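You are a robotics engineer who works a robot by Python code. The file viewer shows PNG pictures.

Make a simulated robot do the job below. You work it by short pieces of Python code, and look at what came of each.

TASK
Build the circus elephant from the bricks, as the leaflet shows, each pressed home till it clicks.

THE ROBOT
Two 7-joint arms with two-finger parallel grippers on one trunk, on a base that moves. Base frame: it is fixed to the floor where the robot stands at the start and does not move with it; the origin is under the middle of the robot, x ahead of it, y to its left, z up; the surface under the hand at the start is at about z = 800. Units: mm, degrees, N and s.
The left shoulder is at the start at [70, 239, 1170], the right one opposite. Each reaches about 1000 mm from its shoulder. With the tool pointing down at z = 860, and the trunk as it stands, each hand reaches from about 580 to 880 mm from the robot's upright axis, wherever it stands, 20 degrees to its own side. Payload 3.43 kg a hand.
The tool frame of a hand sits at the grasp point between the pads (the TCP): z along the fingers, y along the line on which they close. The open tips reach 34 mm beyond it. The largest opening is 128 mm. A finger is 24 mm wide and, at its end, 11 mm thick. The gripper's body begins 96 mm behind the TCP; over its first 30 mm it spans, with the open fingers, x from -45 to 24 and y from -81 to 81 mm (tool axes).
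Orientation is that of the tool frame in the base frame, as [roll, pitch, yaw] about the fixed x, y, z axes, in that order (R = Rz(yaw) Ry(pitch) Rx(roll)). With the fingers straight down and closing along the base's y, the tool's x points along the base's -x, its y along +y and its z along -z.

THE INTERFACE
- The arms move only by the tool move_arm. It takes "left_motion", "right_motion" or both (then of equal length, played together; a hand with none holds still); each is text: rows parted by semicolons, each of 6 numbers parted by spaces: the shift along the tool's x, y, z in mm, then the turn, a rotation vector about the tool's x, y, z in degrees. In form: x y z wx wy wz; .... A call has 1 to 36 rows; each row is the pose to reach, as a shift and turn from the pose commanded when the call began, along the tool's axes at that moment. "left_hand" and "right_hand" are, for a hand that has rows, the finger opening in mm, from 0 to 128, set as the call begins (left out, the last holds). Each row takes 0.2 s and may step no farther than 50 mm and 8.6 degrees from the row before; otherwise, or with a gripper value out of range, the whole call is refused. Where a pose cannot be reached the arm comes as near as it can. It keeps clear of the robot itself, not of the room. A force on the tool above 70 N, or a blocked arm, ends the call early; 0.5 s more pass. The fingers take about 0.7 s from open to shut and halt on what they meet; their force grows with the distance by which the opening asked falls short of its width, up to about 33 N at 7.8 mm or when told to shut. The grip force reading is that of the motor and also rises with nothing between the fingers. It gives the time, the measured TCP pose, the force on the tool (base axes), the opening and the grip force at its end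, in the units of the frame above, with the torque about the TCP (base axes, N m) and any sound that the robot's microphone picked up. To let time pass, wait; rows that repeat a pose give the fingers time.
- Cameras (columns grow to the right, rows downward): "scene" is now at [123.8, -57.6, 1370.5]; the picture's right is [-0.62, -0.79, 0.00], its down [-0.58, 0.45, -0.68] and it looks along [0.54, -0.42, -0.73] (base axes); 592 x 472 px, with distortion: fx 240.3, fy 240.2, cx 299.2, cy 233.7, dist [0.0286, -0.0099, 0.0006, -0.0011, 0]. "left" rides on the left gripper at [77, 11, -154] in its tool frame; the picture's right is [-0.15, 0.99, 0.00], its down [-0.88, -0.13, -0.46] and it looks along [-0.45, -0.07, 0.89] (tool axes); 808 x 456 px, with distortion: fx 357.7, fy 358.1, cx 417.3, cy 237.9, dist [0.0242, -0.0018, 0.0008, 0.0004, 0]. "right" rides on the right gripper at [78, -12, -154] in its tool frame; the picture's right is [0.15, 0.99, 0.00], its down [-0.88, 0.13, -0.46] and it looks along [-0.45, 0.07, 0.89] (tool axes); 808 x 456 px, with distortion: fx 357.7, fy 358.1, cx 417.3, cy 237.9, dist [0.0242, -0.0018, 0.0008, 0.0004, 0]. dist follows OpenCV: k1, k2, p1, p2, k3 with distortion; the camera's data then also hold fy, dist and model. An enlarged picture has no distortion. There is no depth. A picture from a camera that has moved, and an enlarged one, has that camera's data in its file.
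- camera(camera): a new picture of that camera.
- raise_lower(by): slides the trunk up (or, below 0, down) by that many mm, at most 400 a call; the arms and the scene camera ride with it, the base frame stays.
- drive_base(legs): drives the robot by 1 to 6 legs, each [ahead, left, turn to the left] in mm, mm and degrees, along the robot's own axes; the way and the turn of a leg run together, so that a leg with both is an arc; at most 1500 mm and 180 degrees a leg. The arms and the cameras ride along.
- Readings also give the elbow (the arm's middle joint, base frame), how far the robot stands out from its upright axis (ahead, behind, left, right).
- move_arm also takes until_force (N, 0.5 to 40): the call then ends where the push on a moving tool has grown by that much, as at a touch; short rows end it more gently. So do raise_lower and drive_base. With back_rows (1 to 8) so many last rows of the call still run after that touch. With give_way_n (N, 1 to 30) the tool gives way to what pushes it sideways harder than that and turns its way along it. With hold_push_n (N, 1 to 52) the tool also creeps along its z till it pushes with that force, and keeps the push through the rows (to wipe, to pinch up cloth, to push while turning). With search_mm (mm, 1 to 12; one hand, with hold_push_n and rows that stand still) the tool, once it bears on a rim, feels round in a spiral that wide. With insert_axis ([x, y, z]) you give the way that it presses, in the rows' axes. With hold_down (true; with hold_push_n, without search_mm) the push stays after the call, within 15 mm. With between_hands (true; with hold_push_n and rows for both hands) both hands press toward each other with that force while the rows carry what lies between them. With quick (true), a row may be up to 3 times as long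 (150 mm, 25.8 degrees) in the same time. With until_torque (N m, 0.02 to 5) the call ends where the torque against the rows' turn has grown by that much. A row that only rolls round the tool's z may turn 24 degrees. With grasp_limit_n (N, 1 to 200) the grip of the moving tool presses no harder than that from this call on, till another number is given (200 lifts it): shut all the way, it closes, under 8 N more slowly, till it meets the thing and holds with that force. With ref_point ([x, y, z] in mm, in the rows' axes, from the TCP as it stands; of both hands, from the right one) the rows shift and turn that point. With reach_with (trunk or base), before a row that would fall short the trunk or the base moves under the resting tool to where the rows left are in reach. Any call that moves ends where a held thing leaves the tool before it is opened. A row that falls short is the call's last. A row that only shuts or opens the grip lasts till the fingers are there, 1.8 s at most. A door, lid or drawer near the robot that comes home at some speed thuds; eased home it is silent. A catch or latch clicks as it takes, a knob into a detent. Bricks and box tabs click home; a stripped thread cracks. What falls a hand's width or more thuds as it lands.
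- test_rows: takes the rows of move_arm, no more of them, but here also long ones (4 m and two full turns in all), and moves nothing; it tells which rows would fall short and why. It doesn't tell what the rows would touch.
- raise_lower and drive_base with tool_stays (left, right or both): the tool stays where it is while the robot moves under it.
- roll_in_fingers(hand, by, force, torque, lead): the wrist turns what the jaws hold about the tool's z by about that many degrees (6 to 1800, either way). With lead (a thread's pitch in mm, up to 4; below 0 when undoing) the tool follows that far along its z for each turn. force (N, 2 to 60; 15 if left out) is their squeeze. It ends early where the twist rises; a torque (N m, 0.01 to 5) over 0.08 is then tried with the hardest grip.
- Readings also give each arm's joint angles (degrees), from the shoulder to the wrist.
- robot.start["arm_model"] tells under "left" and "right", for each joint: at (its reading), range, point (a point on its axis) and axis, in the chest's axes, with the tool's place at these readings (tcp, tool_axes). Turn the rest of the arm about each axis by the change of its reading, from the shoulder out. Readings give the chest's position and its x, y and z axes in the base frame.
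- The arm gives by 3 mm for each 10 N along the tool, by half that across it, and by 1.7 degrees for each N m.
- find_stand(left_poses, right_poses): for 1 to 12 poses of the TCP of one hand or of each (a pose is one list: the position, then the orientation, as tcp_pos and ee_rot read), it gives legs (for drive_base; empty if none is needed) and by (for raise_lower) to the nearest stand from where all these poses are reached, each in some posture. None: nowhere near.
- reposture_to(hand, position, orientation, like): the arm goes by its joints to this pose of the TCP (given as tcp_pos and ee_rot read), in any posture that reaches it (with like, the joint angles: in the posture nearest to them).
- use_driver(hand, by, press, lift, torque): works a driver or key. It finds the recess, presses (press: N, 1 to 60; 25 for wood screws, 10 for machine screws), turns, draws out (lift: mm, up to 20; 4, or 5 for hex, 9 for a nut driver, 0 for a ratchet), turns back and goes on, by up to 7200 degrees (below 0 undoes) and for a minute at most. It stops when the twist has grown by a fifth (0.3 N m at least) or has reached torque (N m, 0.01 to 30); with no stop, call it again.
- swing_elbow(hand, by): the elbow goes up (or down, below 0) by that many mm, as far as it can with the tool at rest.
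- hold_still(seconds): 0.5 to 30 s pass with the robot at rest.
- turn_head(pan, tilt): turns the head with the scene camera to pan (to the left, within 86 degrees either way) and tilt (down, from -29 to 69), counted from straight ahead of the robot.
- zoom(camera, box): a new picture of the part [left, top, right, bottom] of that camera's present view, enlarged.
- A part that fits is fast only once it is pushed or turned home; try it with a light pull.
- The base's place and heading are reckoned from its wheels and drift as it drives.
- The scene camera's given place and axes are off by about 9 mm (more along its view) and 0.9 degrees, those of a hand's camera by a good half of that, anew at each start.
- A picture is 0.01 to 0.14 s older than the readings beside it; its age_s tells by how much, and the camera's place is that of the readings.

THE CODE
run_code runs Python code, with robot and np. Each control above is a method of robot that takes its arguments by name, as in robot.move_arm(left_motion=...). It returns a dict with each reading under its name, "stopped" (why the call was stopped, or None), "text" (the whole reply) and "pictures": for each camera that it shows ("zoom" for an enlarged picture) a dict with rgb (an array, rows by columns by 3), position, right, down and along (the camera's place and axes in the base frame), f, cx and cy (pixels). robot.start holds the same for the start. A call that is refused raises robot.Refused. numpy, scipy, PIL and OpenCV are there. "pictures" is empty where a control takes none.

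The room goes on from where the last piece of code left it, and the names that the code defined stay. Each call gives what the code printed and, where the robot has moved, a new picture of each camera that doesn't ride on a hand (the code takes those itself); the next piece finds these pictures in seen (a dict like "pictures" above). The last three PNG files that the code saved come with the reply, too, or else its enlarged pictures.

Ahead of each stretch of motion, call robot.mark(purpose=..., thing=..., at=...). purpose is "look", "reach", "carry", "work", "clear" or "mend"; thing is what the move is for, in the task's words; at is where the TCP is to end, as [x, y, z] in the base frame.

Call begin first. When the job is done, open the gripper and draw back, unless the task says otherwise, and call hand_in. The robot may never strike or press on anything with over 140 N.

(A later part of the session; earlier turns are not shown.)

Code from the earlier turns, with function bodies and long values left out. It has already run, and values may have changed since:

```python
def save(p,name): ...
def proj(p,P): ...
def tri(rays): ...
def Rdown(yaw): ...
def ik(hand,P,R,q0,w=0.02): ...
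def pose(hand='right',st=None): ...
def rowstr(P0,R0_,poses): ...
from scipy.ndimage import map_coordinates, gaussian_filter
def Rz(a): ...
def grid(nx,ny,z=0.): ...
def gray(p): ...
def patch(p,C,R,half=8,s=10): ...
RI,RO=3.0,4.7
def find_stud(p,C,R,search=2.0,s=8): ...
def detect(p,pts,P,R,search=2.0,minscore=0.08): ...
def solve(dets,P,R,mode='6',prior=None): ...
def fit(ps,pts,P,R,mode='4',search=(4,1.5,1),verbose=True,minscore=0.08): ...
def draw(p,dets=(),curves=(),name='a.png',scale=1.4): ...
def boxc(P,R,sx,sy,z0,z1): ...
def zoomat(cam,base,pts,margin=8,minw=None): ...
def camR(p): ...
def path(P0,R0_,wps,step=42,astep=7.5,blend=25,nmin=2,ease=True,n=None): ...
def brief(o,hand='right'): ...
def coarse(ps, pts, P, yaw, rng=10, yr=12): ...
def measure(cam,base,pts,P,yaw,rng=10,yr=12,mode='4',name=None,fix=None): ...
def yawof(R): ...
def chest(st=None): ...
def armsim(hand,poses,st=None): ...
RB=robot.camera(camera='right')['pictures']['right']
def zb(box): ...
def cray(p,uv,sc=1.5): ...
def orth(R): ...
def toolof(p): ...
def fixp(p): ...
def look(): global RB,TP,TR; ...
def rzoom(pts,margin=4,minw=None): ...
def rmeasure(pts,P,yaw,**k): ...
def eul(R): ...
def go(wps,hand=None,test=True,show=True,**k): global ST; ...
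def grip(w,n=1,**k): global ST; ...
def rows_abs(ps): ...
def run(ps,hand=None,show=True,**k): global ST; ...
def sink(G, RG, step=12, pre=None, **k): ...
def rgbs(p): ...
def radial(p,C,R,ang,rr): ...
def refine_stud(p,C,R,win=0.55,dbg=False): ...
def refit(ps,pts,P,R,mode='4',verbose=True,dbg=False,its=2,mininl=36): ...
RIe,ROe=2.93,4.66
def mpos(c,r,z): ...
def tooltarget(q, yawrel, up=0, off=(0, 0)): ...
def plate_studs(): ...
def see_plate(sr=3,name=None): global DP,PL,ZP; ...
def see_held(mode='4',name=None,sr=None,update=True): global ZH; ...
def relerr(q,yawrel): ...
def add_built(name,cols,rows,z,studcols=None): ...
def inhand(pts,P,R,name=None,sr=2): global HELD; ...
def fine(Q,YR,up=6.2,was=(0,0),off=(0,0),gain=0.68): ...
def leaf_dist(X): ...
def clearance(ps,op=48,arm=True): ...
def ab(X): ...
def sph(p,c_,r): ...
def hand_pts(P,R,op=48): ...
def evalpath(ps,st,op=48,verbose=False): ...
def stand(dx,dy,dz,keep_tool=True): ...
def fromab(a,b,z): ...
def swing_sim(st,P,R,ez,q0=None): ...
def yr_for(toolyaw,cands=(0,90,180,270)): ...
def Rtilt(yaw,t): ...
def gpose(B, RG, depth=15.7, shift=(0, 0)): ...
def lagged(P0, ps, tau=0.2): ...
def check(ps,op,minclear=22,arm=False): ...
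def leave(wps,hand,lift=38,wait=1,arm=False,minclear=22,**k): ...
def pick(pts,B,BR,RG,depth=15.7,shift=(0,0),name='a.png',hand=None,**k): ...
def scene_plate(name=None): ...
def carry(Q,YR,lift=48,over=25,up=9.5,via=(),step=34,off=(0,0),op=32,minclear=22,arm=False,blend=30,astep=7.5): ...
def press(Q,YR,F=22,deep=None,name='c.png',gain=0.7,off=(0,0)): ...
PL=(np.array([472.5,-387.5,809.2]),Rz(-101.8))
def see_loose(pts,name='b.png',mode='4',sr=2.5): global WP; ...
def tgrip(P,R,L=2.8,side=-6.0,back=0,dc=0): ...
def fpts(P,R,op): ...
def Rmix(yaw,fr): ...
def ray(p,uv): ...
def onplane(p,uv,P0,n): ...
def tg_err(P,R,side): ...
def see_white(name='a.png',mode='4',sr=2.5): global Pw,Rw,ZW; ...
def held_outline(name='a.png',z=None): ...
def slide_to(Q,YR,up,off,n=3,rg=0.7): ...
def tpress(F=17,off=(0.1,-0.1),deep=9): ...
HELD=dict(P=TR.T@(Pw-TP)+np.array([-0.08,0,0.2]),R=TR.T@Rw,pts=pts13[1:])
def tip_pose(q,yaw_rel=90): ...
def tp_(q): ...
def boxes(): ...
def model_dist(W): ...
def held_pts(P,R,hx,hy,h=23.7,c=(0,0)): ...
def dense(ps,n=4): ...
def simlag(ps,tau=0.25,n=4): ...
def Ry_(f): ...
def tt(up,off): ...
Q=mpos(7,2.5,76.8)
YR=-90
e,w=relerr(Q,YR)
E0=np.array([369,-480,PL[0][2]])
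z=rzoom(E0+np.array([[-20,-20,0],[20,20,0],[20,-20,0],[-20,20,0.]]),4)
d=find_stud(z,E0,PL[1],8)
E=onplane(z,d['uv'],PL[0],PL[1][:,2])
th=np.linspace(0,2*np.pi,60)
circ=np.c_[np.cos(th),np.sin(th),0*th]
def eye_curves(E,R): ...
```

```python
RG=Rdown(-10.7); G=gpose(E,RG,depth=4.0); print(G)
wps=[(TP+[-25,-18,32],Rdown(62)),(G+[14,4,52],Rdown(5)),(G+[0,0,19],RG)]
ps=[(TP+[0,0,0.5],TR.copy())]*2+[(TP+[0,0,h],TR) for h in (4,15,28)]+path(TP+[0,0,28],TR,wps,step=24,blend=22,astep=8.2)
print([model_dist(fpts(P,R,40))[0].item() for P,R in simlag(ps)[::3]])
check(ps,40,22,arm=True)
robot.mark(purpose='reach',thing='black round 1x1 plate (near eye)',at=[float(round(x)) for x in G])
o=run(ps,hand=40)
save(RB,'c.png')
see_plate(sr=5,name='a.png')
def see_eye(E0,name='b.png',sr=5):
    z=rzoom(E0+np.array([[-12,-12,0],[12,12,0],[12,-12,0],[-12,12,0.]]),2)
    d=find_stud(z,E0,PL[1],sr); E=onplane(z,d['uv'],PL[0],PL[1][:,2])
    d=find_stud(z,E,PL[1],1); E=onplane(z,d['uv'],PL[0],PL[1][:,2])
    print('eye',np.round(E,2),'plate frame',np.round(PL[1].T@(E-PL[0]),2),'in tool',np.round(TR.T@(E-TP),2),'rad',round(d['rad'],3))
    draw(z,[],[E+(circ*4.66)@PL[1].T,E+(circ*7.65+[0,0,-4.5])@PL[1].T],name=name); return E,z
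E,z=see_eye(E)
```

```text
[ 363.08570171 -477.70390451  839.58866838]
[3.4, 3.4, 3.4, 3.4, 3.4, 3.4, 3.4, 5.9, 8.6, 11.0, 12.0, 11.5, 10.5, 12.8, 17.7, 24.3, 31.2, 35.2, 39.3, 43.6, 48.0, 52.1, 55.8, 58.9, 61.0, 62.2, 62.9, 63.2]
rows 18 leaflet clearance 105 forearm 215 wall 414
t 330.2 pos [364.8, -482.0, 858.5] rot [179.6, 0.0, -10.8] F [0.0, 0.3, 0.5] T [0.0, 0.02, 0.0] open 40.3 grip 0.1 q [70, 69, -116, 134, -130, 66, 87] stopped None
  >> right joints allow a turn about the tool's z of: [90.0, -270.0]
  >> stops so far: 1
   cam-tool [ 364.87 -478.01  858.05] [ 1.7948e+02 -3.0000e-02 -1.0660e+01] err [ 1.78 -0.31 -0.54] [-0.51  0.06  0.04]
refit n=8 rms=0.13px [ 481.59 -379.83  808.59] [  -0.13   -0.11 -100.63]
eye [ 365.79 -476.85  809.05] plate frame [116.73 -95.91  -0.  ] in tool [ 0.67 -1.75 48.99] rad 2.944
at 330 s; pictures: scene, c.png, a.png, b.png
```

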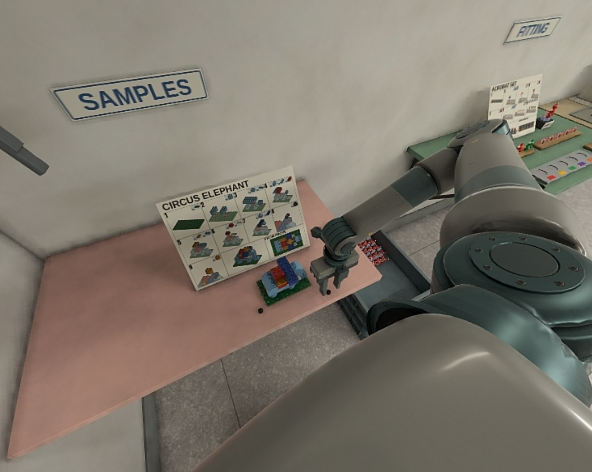

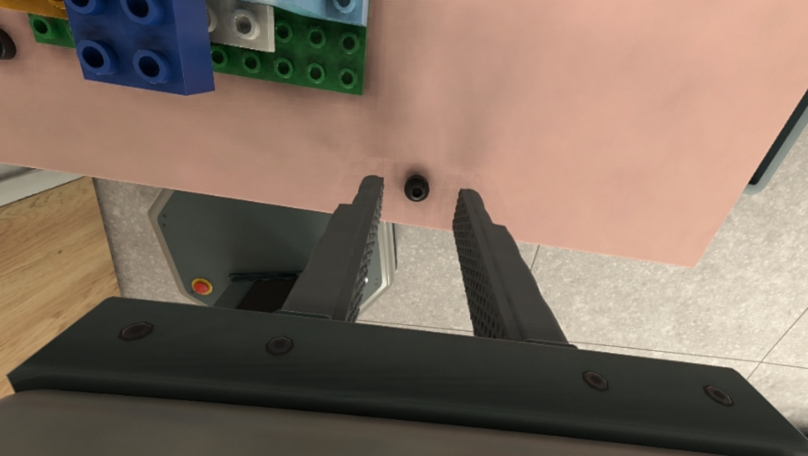

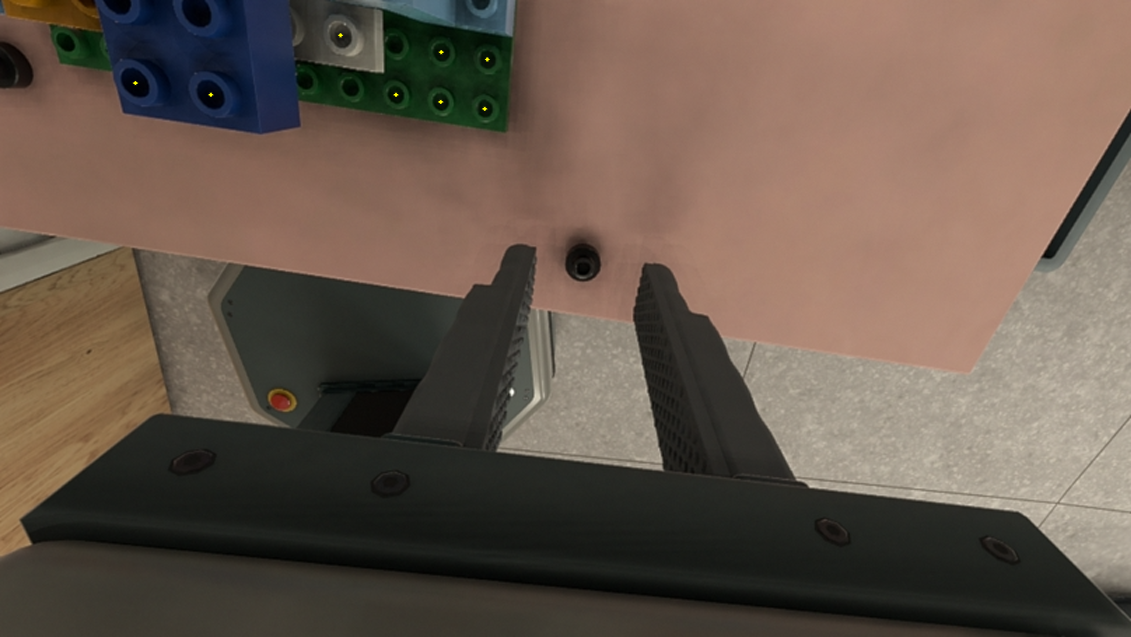

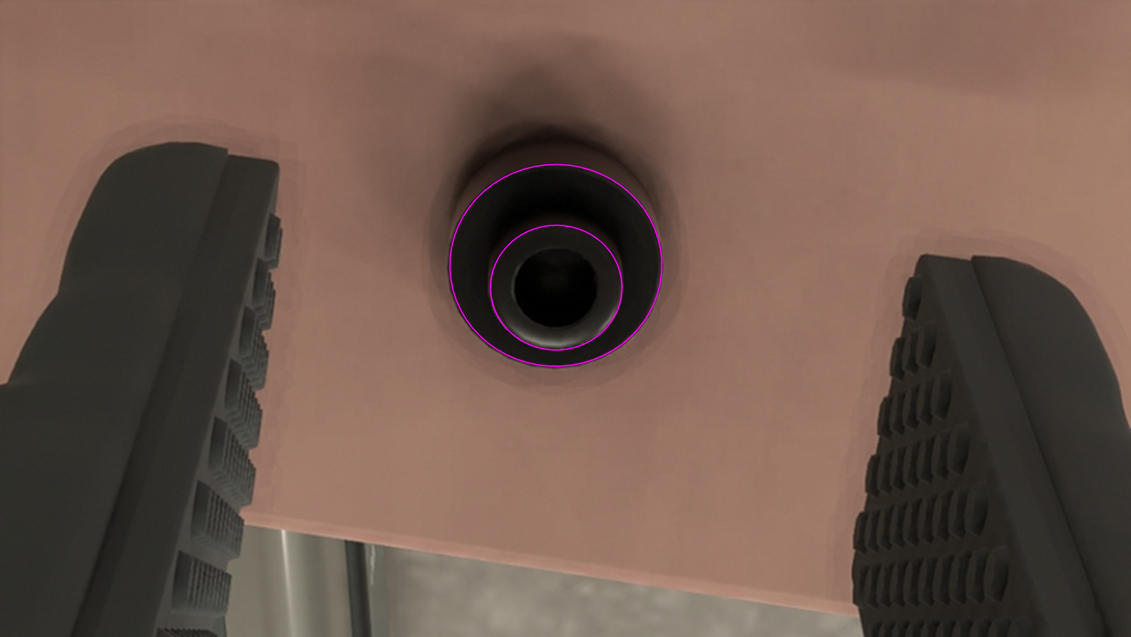

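```python
EQ=PL[1].T@(E-PL[0])
def see_both(name='b.png'):
    """plate pose from the few studs in view plus the standing eye; returns the eye in tool axes"""
    global PL,E
    pts=plate_studs(); W=PL[0]+pts@PL[1].T
    uv=proj(RB,W); m=(uv[:,0]>0)&(uv[:,0]<808)&(uv[:,1]>0)&(uv[:,1]<456)
    zp=rzoom(W[m],10); P,R,d=fit(zp,pts[m],*PL,'4',search=(3,1),verbose=False)
    d=[x for x in d if np.linalg.norm(proj(zp,P+R@x['q'])[0]-x['uv'])<1.5]
    P,R,d=refit(zp,np.array([x['q'] for x in d]),P,R,'4',its=1)
    E0=P+R@EQ; z=rzoom(E0+np.array([[-12,-12,0],[12,12,0],[12,-12,0],[-12,12,0.]]),2)
    de=find_stud(z,E0,R,3); de=find_stud(z,onplane(z,de['uv'],P,R[:,2]),R,1); de['q']=EQ; de['p']=z
    E1=onplane(z,de['uv'],P,R[:,2]); print('plane only: in tool',np.round(TR.T@(E1-TP),2),'plate',np.round(R.T@(E1-P),2),'rad',round(de['rad'],3))
    P,R,rms=solve(d+[de],P,R,'6'); PL=(P,R); E=P+R@EQ
    print('joint fit n=%d rms %.2f: in tool'%(len(d)+1,rms),np.round(TR.T@(E-TP),2),eul(R))
    draw(z,[],[E+(circ*4.66)@R.T,E+(circ*7.65+[0,0,-4.5])@R.T],name=name); return TR.T@(E-TP)
RG=PL[1]@Rz(90)@np.diag([1,-1,-1.]); G=E-RG@[0,-0.3,30.4]
sink(G,RG,hand=21,pre=1,step=9)
et=see_both()
```

```text
t 331.6 pos [367.0, -479.6, 838.7] rot [-179.6, 0.3, -10.6] F [0.4, -0.1, 0.1] T [0.02, 0.04, 0.0] open 21.4 grip 0.1 q [68, 68, -116, 131, -131, 63, 86] stopped None
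  >> right joints allow a turn about the tool's z of: [90.0, -270.0]
  >> stops so far: 1
   cam-tool [ 367.24 -477.14  838.73] [-179.71    0.28  -10.7 ] err [ 1.43 -0.04 -0.71] [ 0.43  0.07 -0.07]
refit n=9 rms=0.37px [ 482.79 -380.71  808.45] [  -0.13   -0.11 -100.72]
plane only: in tool [-0.    0.45 29.83] plate [116.55 -95.73   0.  ] rad 3.003
joint fit n=10 rms 0.40: in tool [-0.16  0.52 30.08] [-1.2000e-01 -3.0000e-02 -1.0072e+02]
at 332 s; pictures: scene, b.png
```

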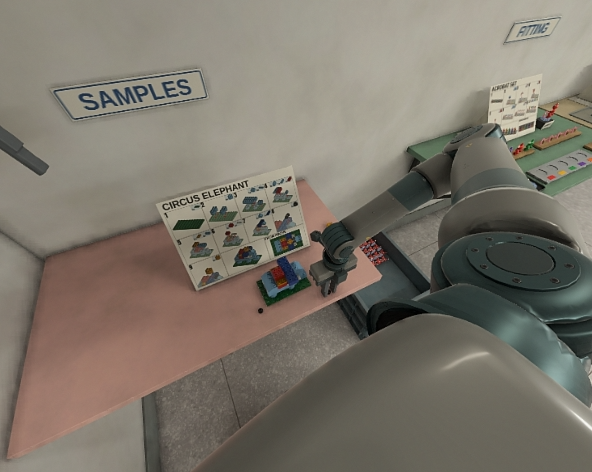

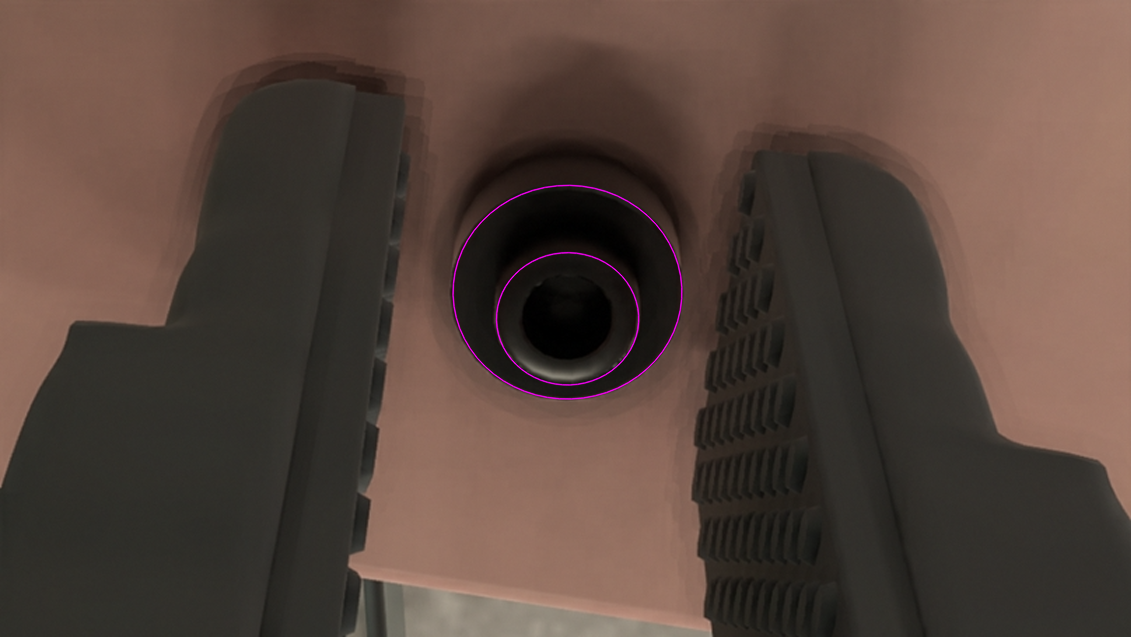

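```python
o=grip(0,grasp_limit_n=20)
def see_held_eye(name='b.png',update=True):
    P=TP+TR@HELD['P']; R=TR@HELD['R']
    z=rzoom(P+np.array([[-12,-12,0],[12,12,0],[12,-12,0],[-12,12,0.]]),2)
    d=find_stud(z,P,R,2)
    if d: 
        P1=onplane(z,d['uv'],P,R[:,2]); d=find_stud(z,P1,R,1) or d; P1=onplane(z,d['uv'],P,R[:,2])
        print('held eye in tool',np.round(TR.T@(P1-TP),2),'moved',np.round(TR.T@(P1-P),2),'rad %.3f rms %.3f n %d'%(d['rad'],d['rms'],d['n']))
        if update: HELD['P']=TR.T@(P1-TP); P=P1
    else: print('eye not found')
    draw(z,[],[P+(circ*4.66)@R.T,P+(circ*7.65+[0,0,-4.5])@R.T],name=name); draw(z,[],name='c.png')
HELD=dict(P=np.array([-0.08,-0.3,29.95]),R=TR.T@PL[1],pts=np.zeros((1,3)))
see_held_eye()
```

```text
t 332.5 pos [367.6, -479.2, 839.8] rot [-179.8, 0.0, -10.5] F [-0.4, 0.5, -0.1] T [-0.03, -0.02, 0.01] open 14.7 grip 18.8 q [68, 68, -116, 132, -131, 63, 87] stopped None
  >> right joints allow a turn about the tool's z of: [90.0, -270.0]
  >> stops so far: 1
held eye in tool [-0.07 -0.34 29.95] moved [ 0.01 -0.04  0.  ] rad 3.052 rms 0.080 n 46
at 332 s; pictures: scene, b.png, c.png
```

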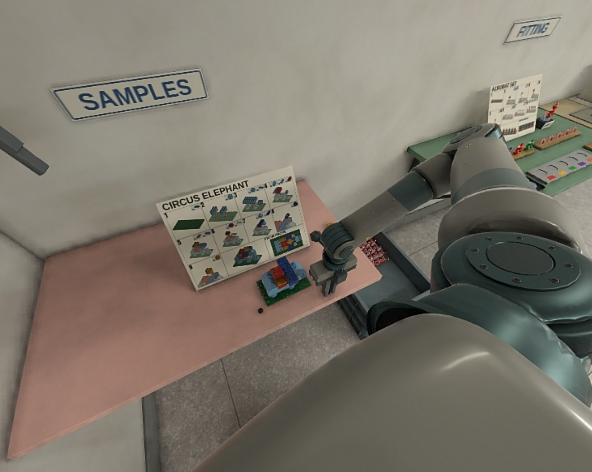

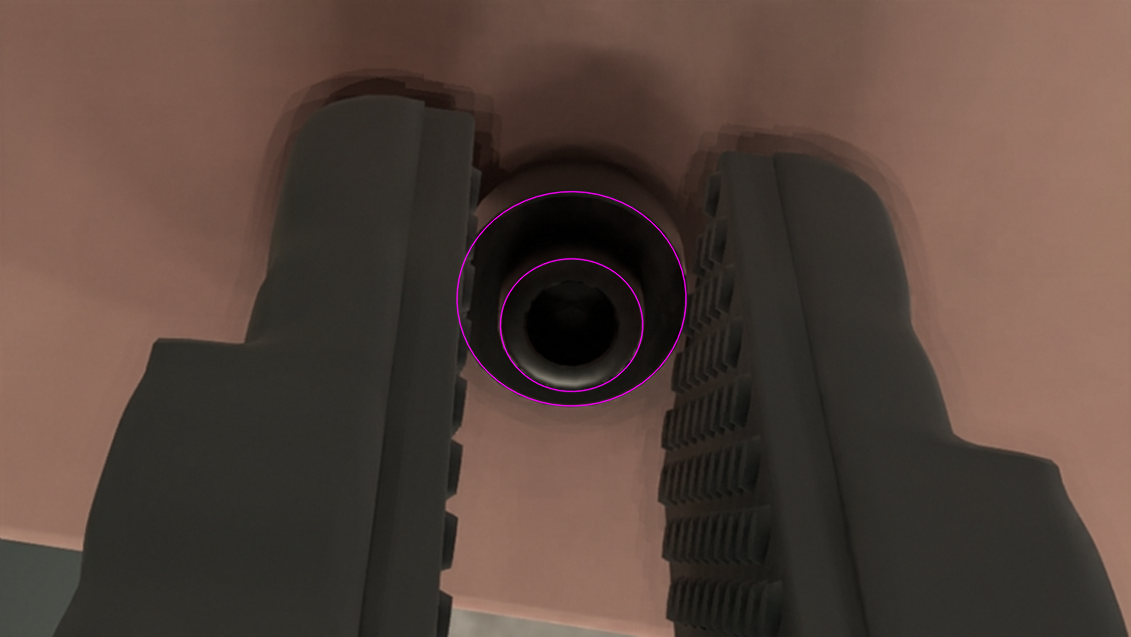

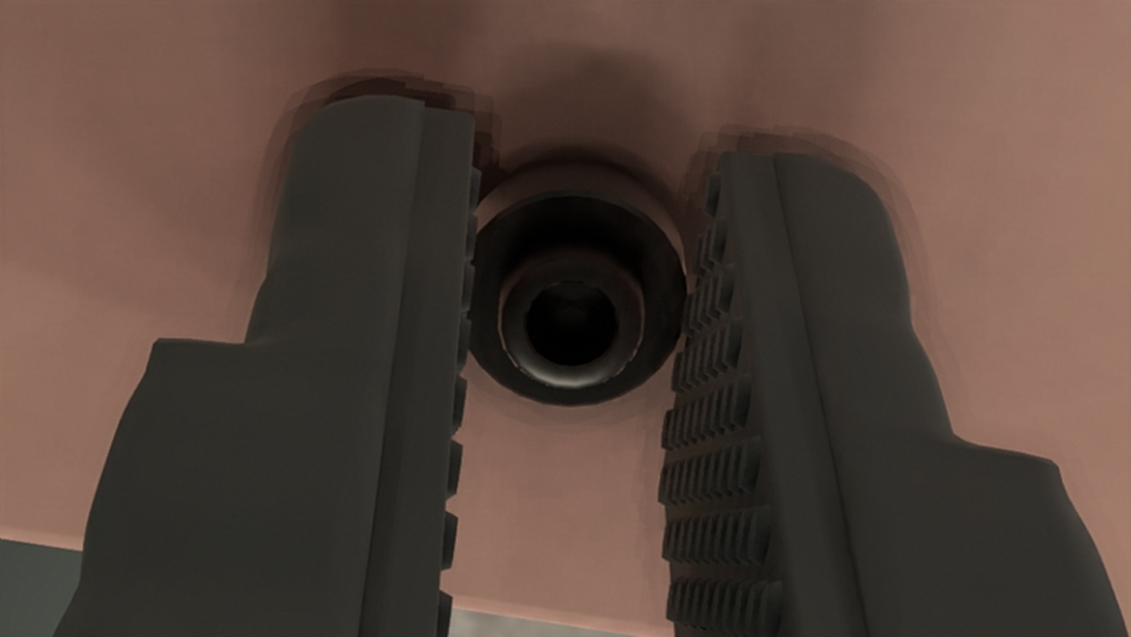

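```python
robot.mark(purpose='mend',thing='black round plate: grip the stud instead of the rim',at=[float(round(x)) for x in TP+[0,0,1]])
o=run([(TP+[0,0,0.2],TR.copy()),(TP+[0,0,1.2],TR.copy()),(TP+[0,0,1.2],TR.copy())],hand=18.5)
et=see_both()
```

```text
t 333.5 pos [365.8, -480.0, 841.7] rot [-179.8, 0.1, -10.5] F [0.3, -0.6, 0.0] T [0.05, 0.04, 0.02] open 18.2 grip 0.2 q [68, 68, -116, 132, -131, 64, 87] stopped None
  >> right joints allow a turn about the tool's z of: [90.0, -270.0]
  >> stops so far: 1
   cam-tool [ 367.13 -476.78  840.28] [-1.7974e+02  1.0000e-02 -1.0610e+01] err [ 0.63 -0.25  0.99] [ 0.09 -0.01  0.07]
refit n=9 rms=0.30px [ 482.94 -380.15  808.27] [-1.2000e-01 -3.0000e-02 -1.0064e+02]
plane only: in tool [ 1.27 -1.18 31.76] plate [115.02 -94.73  -0.  ] rad 2.993
joint fit n=10 rms 4.01: in tool [ 0.05  0.2  32.28] [-3.0000e-02  1.0000e-02 -1.0069e+02]
at 334 s; pictures: scene, b.png
```

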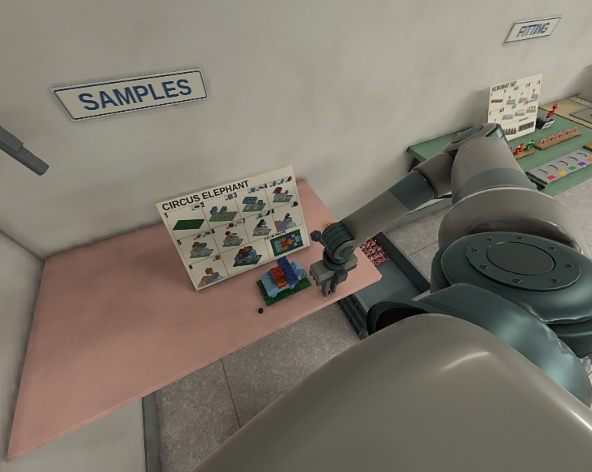

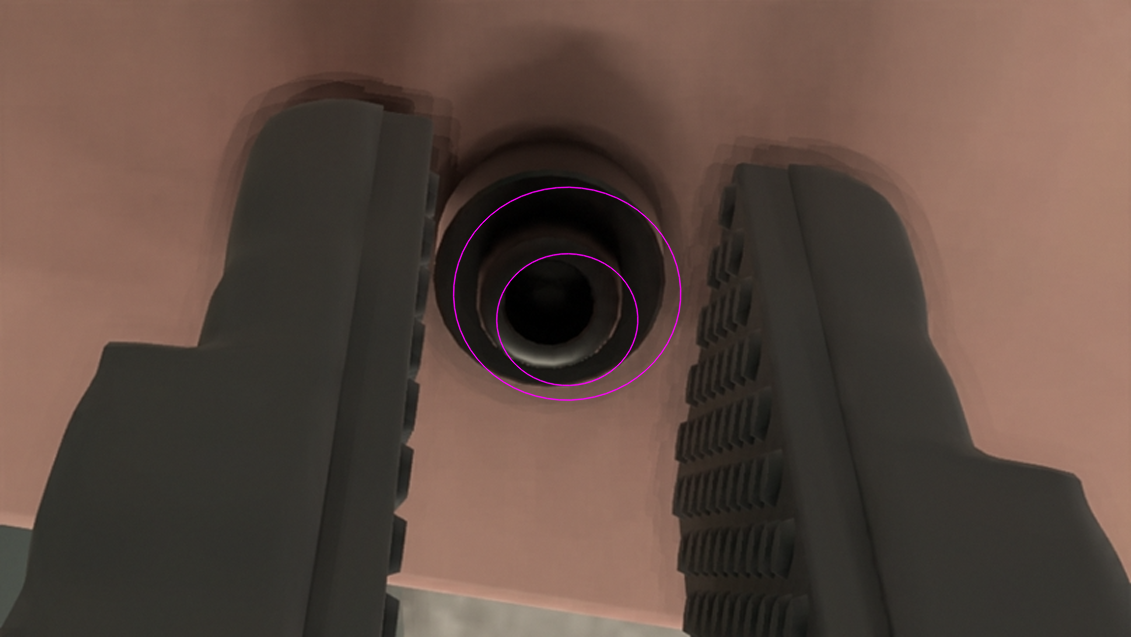

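```python
EQ=np.array([115.02,-94.73,0.])
o=run([(TP+TR@[0.4,-0.7,0.75],TR.copy())]*2)
et=see_both()
```

```text
t 334.0 pos [367.4, -479.1, 841.6] rot [-179.8, 0.1, -10.5] F [-0.8, -0.6, 0.2] T [0.03, -0.02, 0.02] open 18.2 grip 0.1 q [68, 68, -116, 132, -131, 64, 87] stopped None
  >> right joints allow a turn about the tool's z of: [90.0, -270.0]
  >> stops so far: 1
   cam-tool [ 367.32 -475.75  840.13] [-1.7974e+02  5.0000e-02 -1.0630e+01] err [-0.33  0.42  0.6 ] [ 0.    0.04 -0.02]
refit n=9 rms=0.40px [ 482.52 -379.78  809.09] [-3.000e-02  1.000e-02 -1.007e+02]
plane only: in tool [ 0.47 -0.46 31.01] plate [115.09 -94.94   0.  ] rad 3.02
joint fit n=10 rms 0.30: in tool [ 0.59 -0.49 30.82] [-1.400e-01 -3.000e-02 -1.007e+02]
at 334 s; pictures: scene, b.png
```

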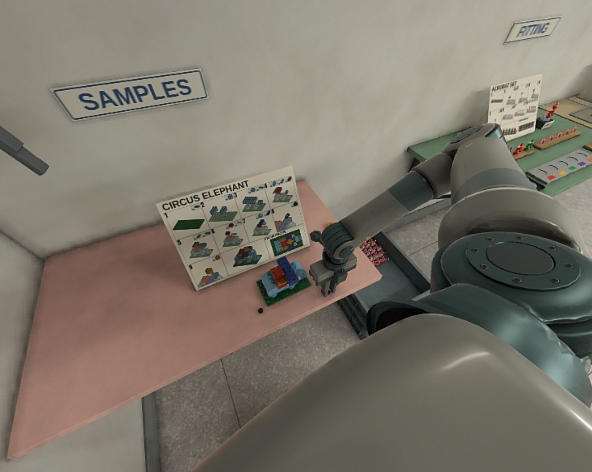

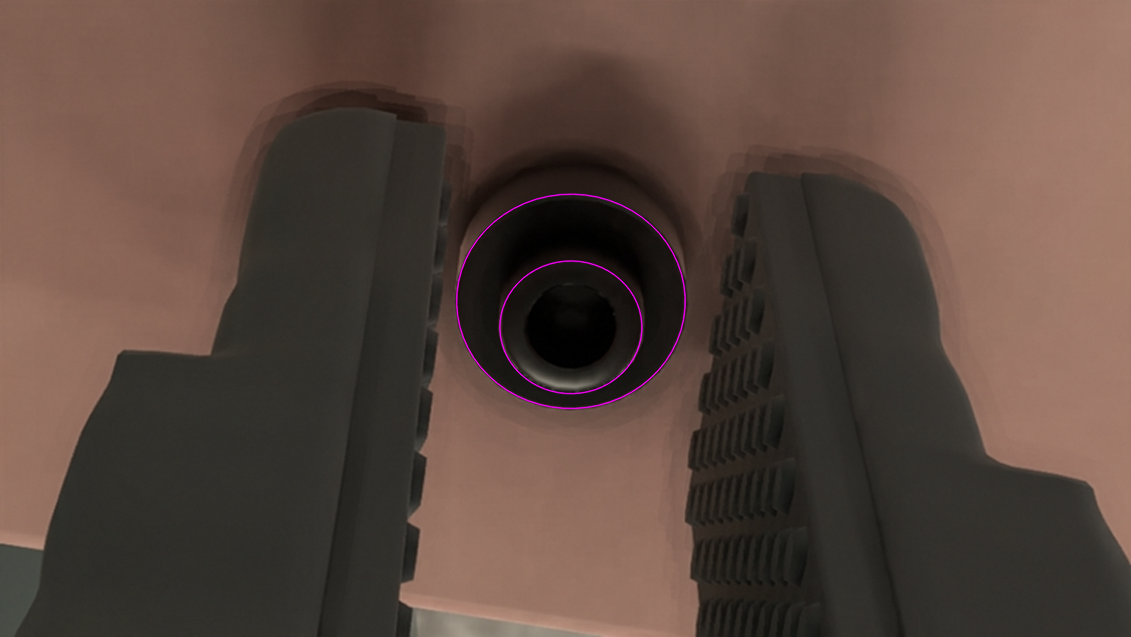

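```python
o=grip(0,grasp_limit_n=22)
HELD=dict(P=np.array([0.53,-0.33,30.9]),R=TR.T@PL[1],pts=np.zeros((1,3)))
see_held_eye()
```

```text
t 335.2 pos [366.9, -478.7, 841.6] rot [-179.7, 0.3, -10.6] F [0.2, -0.1, 0.4] T [0.01, 0.01, 0.0] open 8.4 grip 23.6 q [68, 68, -116, 132, -131, 63, 87] stopped None
  >> right joints allow a turn about the tool's z of: [90.0, -270.0]
  >> stops so far: 1
held eye in tool [ 0.73 -0.47 30.9 ] moved [ 0.2  -0.14  0.  ] rad 3.379 rms 0.149 n 48
at 335 s; pictures: scene, b.png, c.png
```

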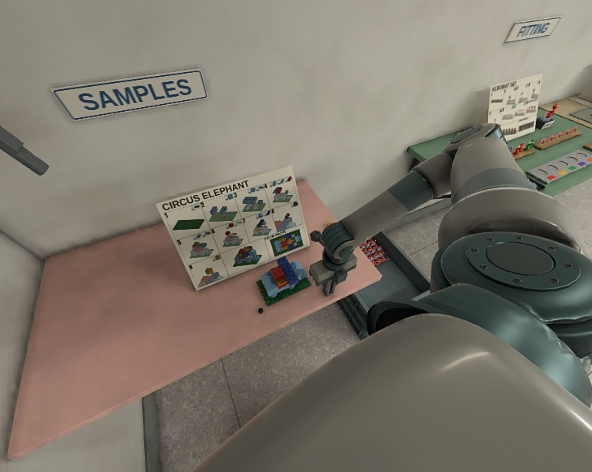

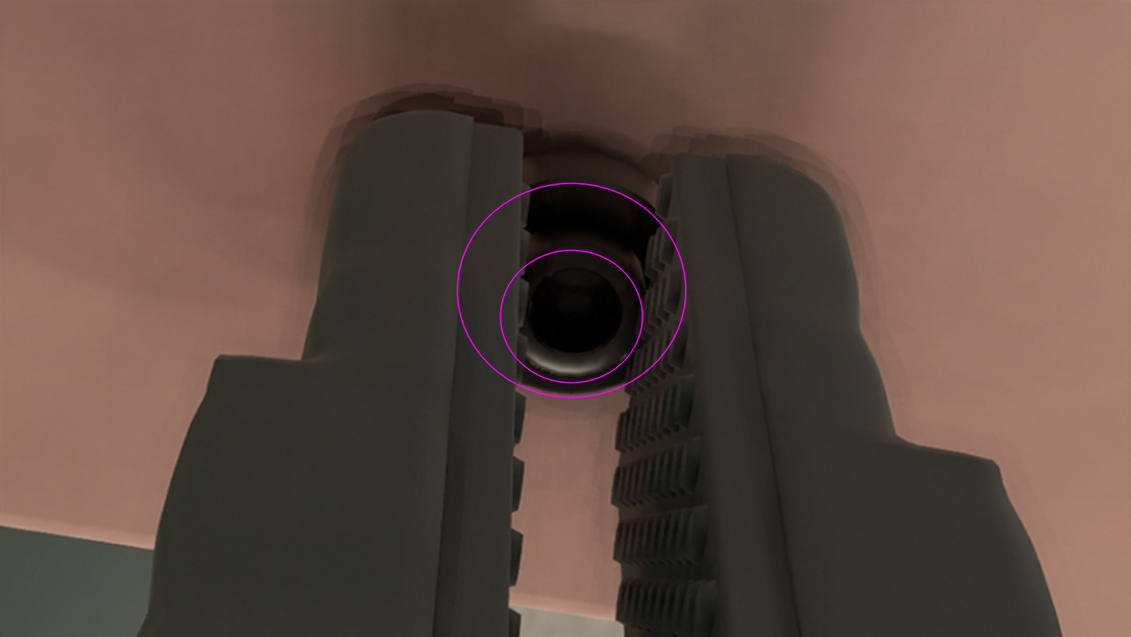

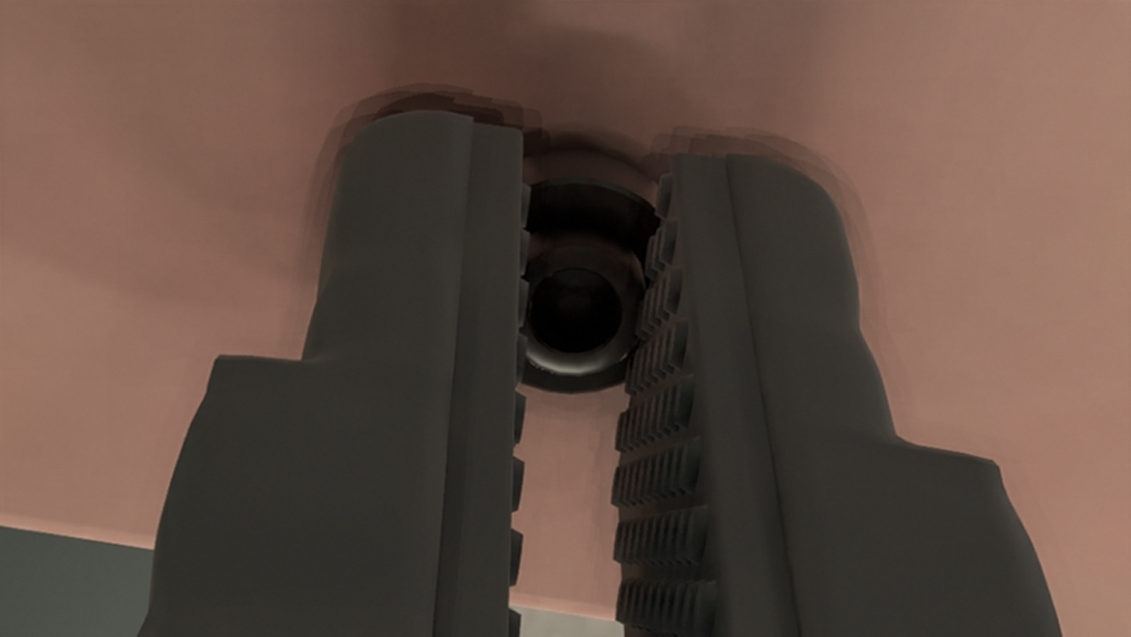

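```python
def arcs_eye(z,P,R,verbose=True):
    """offsets along tool x of three arcs that the pads don't hide"""
    ax=TR[:,0]-R[:,2]*(TR[:,0]@R[:,2]); ax/=np.linalg.norm(ax); ay=np.cross(R[:,2],ax); out=[]
    g=z['rgb'].astype(float)
    for nm,r0,h,sg in (('hole near',2.97,0,-1),('hole far',2.97,0,1),('body near',7.65,-4.5,-1),('body far',7.65,-4.5,1)):
        dx=np.arange(-1.2,1.21,0.03); ang=np.radians(np.linspace(-18,18,15)) if r0>5 else np.radians(np.linspace(-35,35,15))
        prof=[]
        for d_ in dx:
            W=P+R[:,2]*h+ax*d_+np.outer(sg*r0*np.cos(ang),ax)+np.outer(r0*np.sin(ang),ay); uv=proj(z,W)
            prof.append([map_coordinates(g[...,c],[uv[:,1],uv[:,0]],order=1).mean() for c in range(3)])
        gr=np.linalg.norm(np.gradient(gaussian_filter(np.array(prof),(2,0),mode='nearest'),axis=0),axis=1)
        out.append((nm,round(dx[gr.argmax()],2),round(gr.max(),1)))
    if verbose: print(out)
    return out
def held_eye(name='b.png'):
    P=TP+TR@HELD['P']; R=TR@HELD['R']
    z=rzoom(P+np.array([[-12,-12,0],[12,12,0],[12,-12,0],[-12,12,0.]]),2)
    out=arcs_eye(z,P,R)
    draw(z,[],[P+(circ*4.66)@R.T,P+(circ*7.65+[0,0,-4.5])@R.T],name=name); return out
HELD['P']=np.array([1.0,-0.33,30.9]); out=held_eye()
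```

```text
[('hole near', np.float64(-0.9), np.float64(7.0)), ('hole far', np.float64(0.27), np.float64(2.5)), ('body near', np.float64(0.0), np.float64(9.9)), ('body far', np.float64(-0.27), np.float64(3.1))]
at 335 s; pictures: b.png
```

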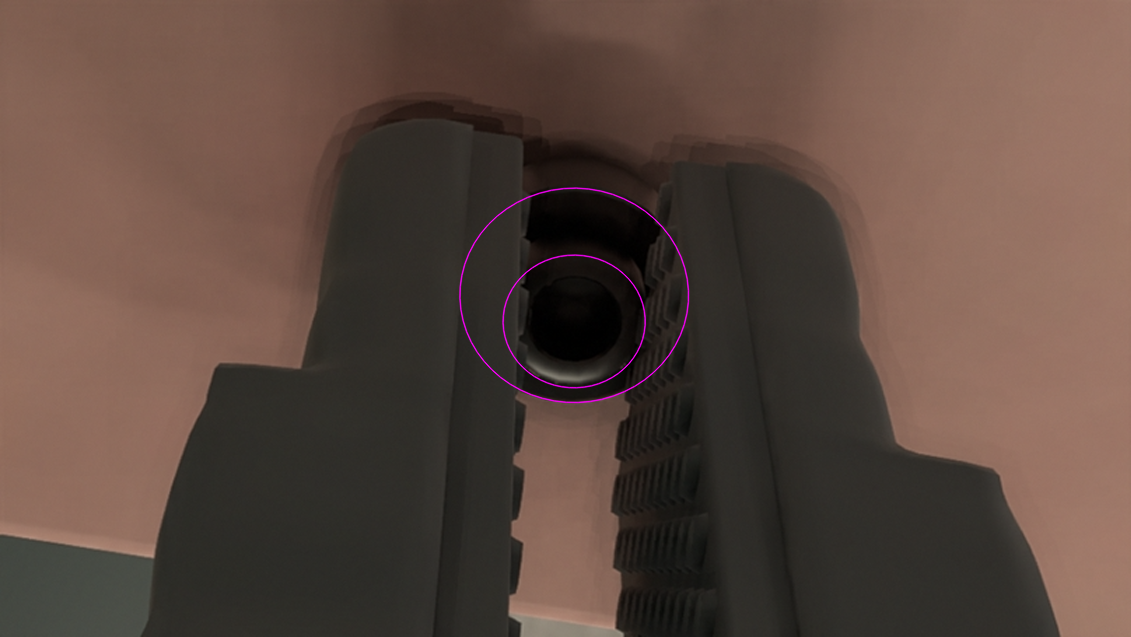

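```python
Q=mpos(7,2,83.2); YR=0
Pt_,Rt_=tooltarget(Q,YR,up=11,off=(1,-1)); print(Pt_,eul(Rt_))
wps=[(TP+[4,2,70],TR),(tooltarget(Q,YR,up=30,off=(45,-52))[0],Rt_),tooltarget(Q,YR,up=26,off=(5,-6)),(Pt_,Rt_)]
ps=[(TP+[0,0,h],TR) for h in (5,18)]+path(TP+[0,0,18],TR,wps,step=26,blend=25)
print([model_dist(np.vstack([held_pts(P,R,7.6,7.6,h=10.9),fpts(P,R,9)]))[0].item() for P,R in simlag(ps)[::2]])
check(ps,9,22,arm=True)
robot.mark(purpose='carry',thing='black round 1x1 plate (near eye)',at=[float(round(x)) for x in tooltarget(Q,YR)[0]])
o=run(ps)
see_plate(sr=5,name='a.png'); held_eye(); relerr(Q,YR)
```

```text
[ 465.26694625 -418.75441017  934.17623406] [-179.7     0.24  -10.62]
[71.5, 71.5, 71.5, 71.5, 71.5, 71.3, 70.9, 70.7, 71.2, 69.1, 66.7, 64.4, 58.8, 52.3, 46.3, 40.7, 35.4, 28.8, 23.7, 19.5, 16.5, 14.1, 11.6, 9.9, 8.8, 8.0, 7.5, 7.2]
rows 11 leaflet clearance 142 forearm 234 wall 369
t 338.0 pos [466.0, -420.5, 932.1] rot [-179.7, 0.3, -10.6] F [-0.2, 0.0, 0.1] T [0.02, 0.0, -0.02] open 8.4 grip 23.7 q [81, 58, -109, 128, -111, 72, 85] stopped None
  >> right joints allow a turn about the tool's z of: [90.0, -260.0]
  >> stops so far: 1
   cam-tool [ 466.93 -418.55  932.44] [-179.69    0.29  -10.58] err [ 1.66  0.2  -1.74] [0.02 0.04 0.04]
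refit n=32 rms=0.28px [ 482.48 -379.78  809.46] [-5.0000e-02 -4.0000e-02 -1.0064e+02]
[('hole near', np.float64(-0.99), np.float64(6.7)), ('hole far', np.float64(0.27), np.float64(1.3)), ('body near', np.float64(0.03), np.float64(18.3)), ('body far', np.float64(-0.24), np.float64(5.4))]
brick vs seat [0.55 0.64 8.84] deg [-0.14  0.03 -0.03]
at 338 s; pictures: scene, a.png, b.png
```

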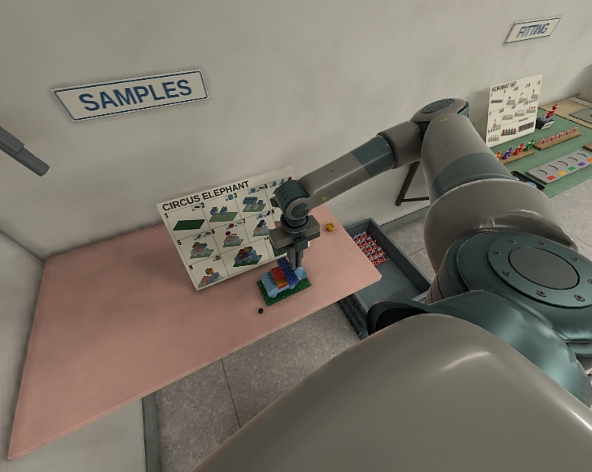

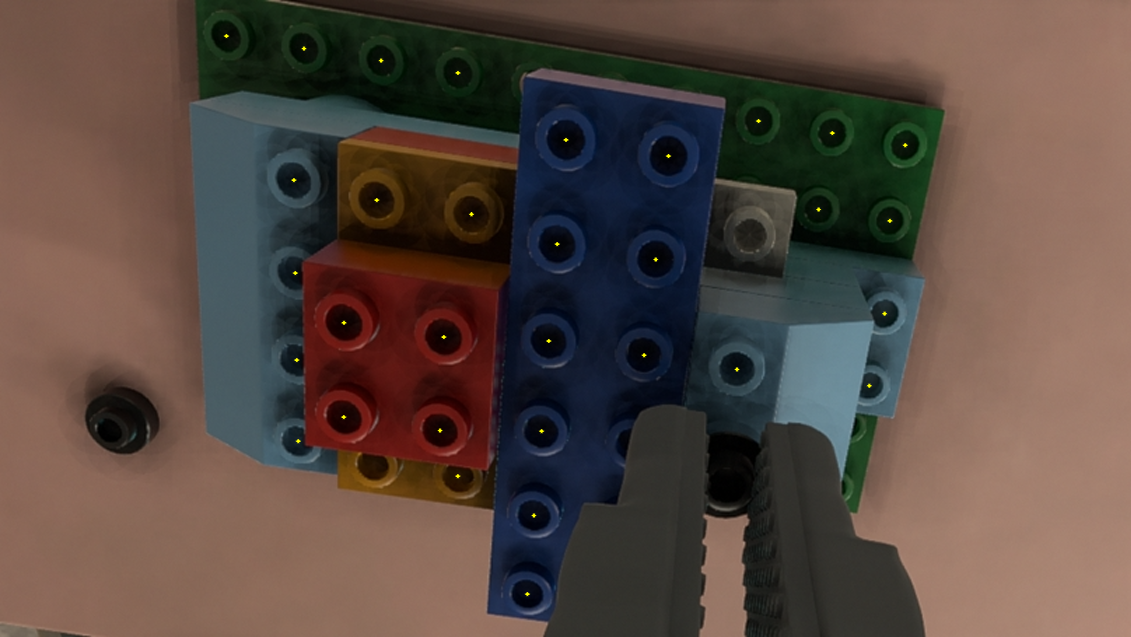

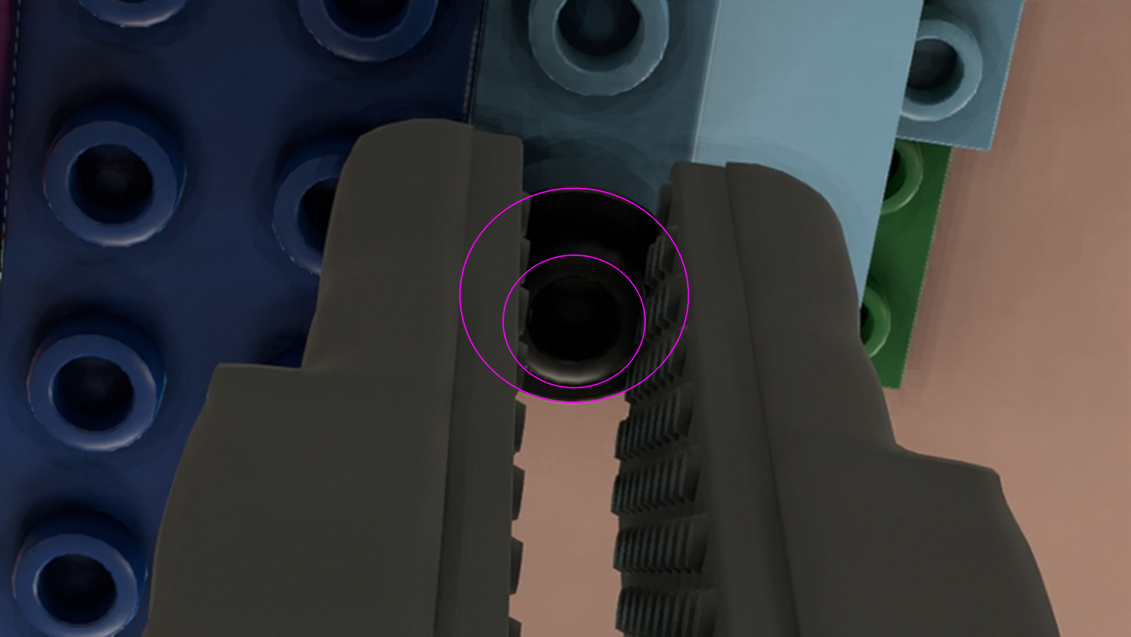

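```python
robot.mark(purpose='work',thing='near eye: press home',at=[float(round(x)) for x in tooltarget(Q,YR)[0]])
def epress(F=14,gain=0.8,deep=8.5):
    e,w=relerr(Q,YR); Rm=TR.copy(); off=e[:2]*(1-gain)
    ups=[e[2]-0.8]+([5.6] if e[2]>7.2 else [])+list(np.arange(3.5,-deep,-2.0))
    ps=[(PL[0]+PL[1]@(Q+[off[0],off[1],up])-Rm@HELD['P'],Rm) for up in ups]
    o=run(ps,until_force=F)
    see_plate(name='a.png'); held_eye(); relerr(Q,YR)
    return 'click' in o['text']
print(epress())
```

```text
brick vs seat [0.55 0.64 8.84] deg [-0.14  0.03 -0.03]
t 340.0 pos [466.6, -420.4, 923.6] rot [-179.7, 0.1, -10.5] F [-0.5, -0.8, 12.8] T [-0.05, -0.01, -0.03] open 8.4 grip 23.4 q [80, 58, -109, 127, -112, 72, 85] stopped None
  >> right joints allow a turn about the tool's z of: [90.0, -260.0]
  >> heard: click
  >> stops so far: 1
   cam-tool [ 466.48 -418.69  922.86] [-1.7967e+02  8.0000e-02 -1.0590e+01] err [-0.   -0.65  5.76] [-0.01 -0.21 -0.  ]
refit n=30 rms=0.24px [ 482.77 -380.55  809.01] [-9.0000e-02 -2.0000e-02 -1.0051e+02]
[('hole near', np.float64(-1.08), np.float64(7.0)), ('hole far', np.float64(0.18), np.float64(0.8)), ('body near', np.float64(-0.09), np.float64(18.6)), ('body far', np.float64(-0.36), np.float64(5.3))]
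brick vs seat [-0.02 -0.23 -0.28] deg [ 0.11  0.02 -0.16]
True
at 340 s; pictures: scene, a.png, b.png
```

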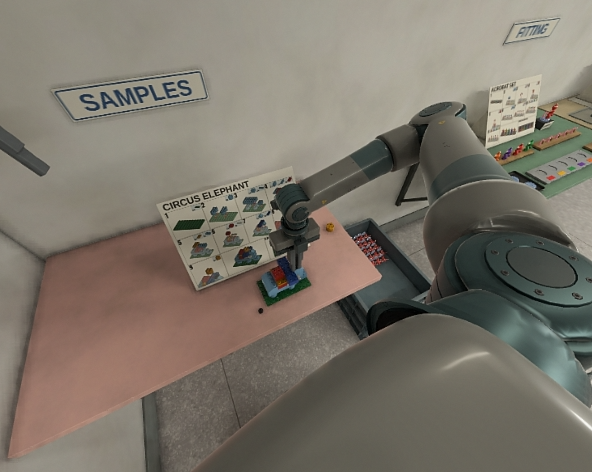

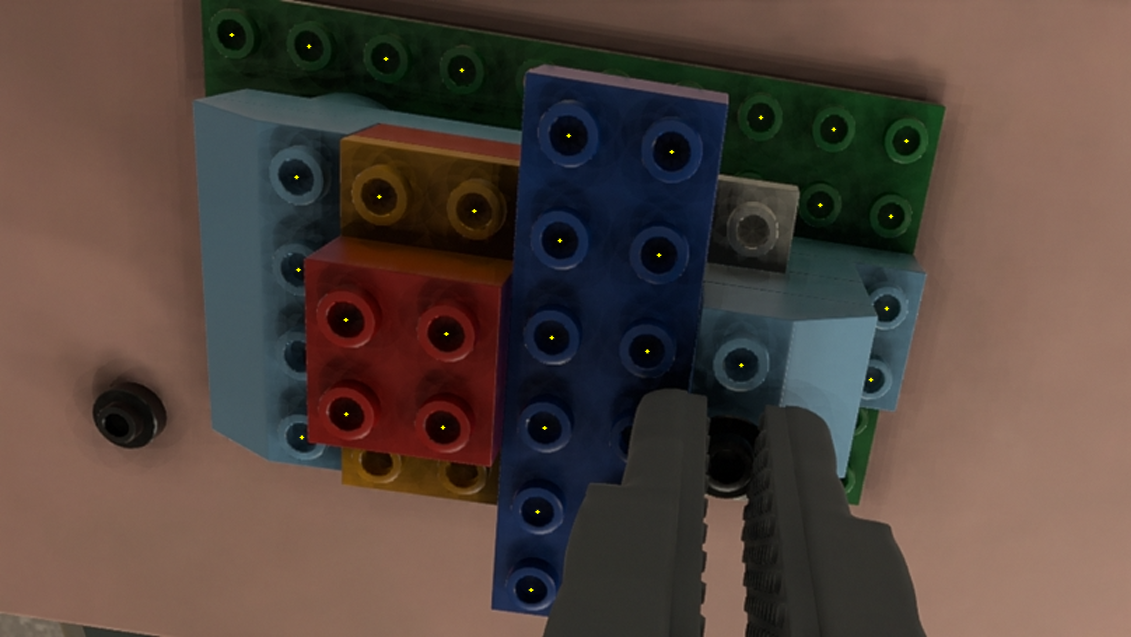

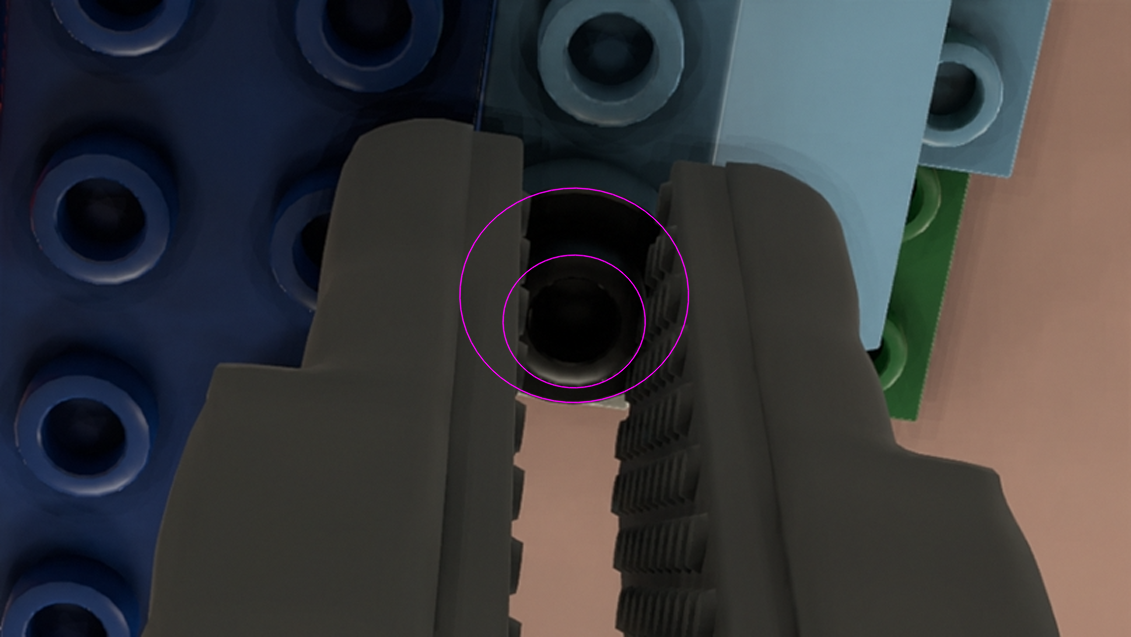

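```python
add_built('eye near',[7],[2],83.2)
robot.mark(purpose='clear',thing='near eye',at=[float(round(x)) for x in TP+[0,0,25]])
o=run([(TP+[0,0,2.6],TR.copy()),(TP+[0,0,4.4],TR.copy())])
see_plate(); relerr(Q,YR)
E0=np.array([454,-275,PL[0][2]]); 
z=rzoom(E0+np.array([[-20,-20,0],[20,20,0],[20,-20,0],[-20,20,0.]]),4)
d=find_stud(z,E0,PL[1],9); E=onplane(z,d['uv'],PL[0],PL[1][:,2]); E,z=see_eye(E,sr=2)
```

```text
t 340.6 pos [466.6, -420.6, 923.6] rot [-179.6, 0.3, -10.6] F [-0.6, 1.2, 1.8] T [0.0, -0.04, 0.0] open 8.4 grip 23.1 q [80, 58, -109, 128, -112, 72, 85] stopped None
  >> right joints allow a turn about the tool's z of: [90.0, -260.0]
  >> stops so far: 1
   cam-tool [ 466.62 -418.88  922.89] [-179.6     0.19  -10.58] err [ 0.14 -0.19 -4.36] [0.08 0.1  0.01]
refit n=32 rms=0.24px [ 482.89 -380.67  809.03] [-7.000e-02 -2.000e-02 -1.005e+02]
brick vs seat [ 0.02 -0.24 -0.26] deg [-0.02  0.09 -0.16]
eye [ 450.92 -269.32  809.06] plate frame [-103.67  -51.72    0.  ] in tool [ -42.51 -143.35  114.98] rad 2.928
at 341 s; pictures: scene, b.png
```

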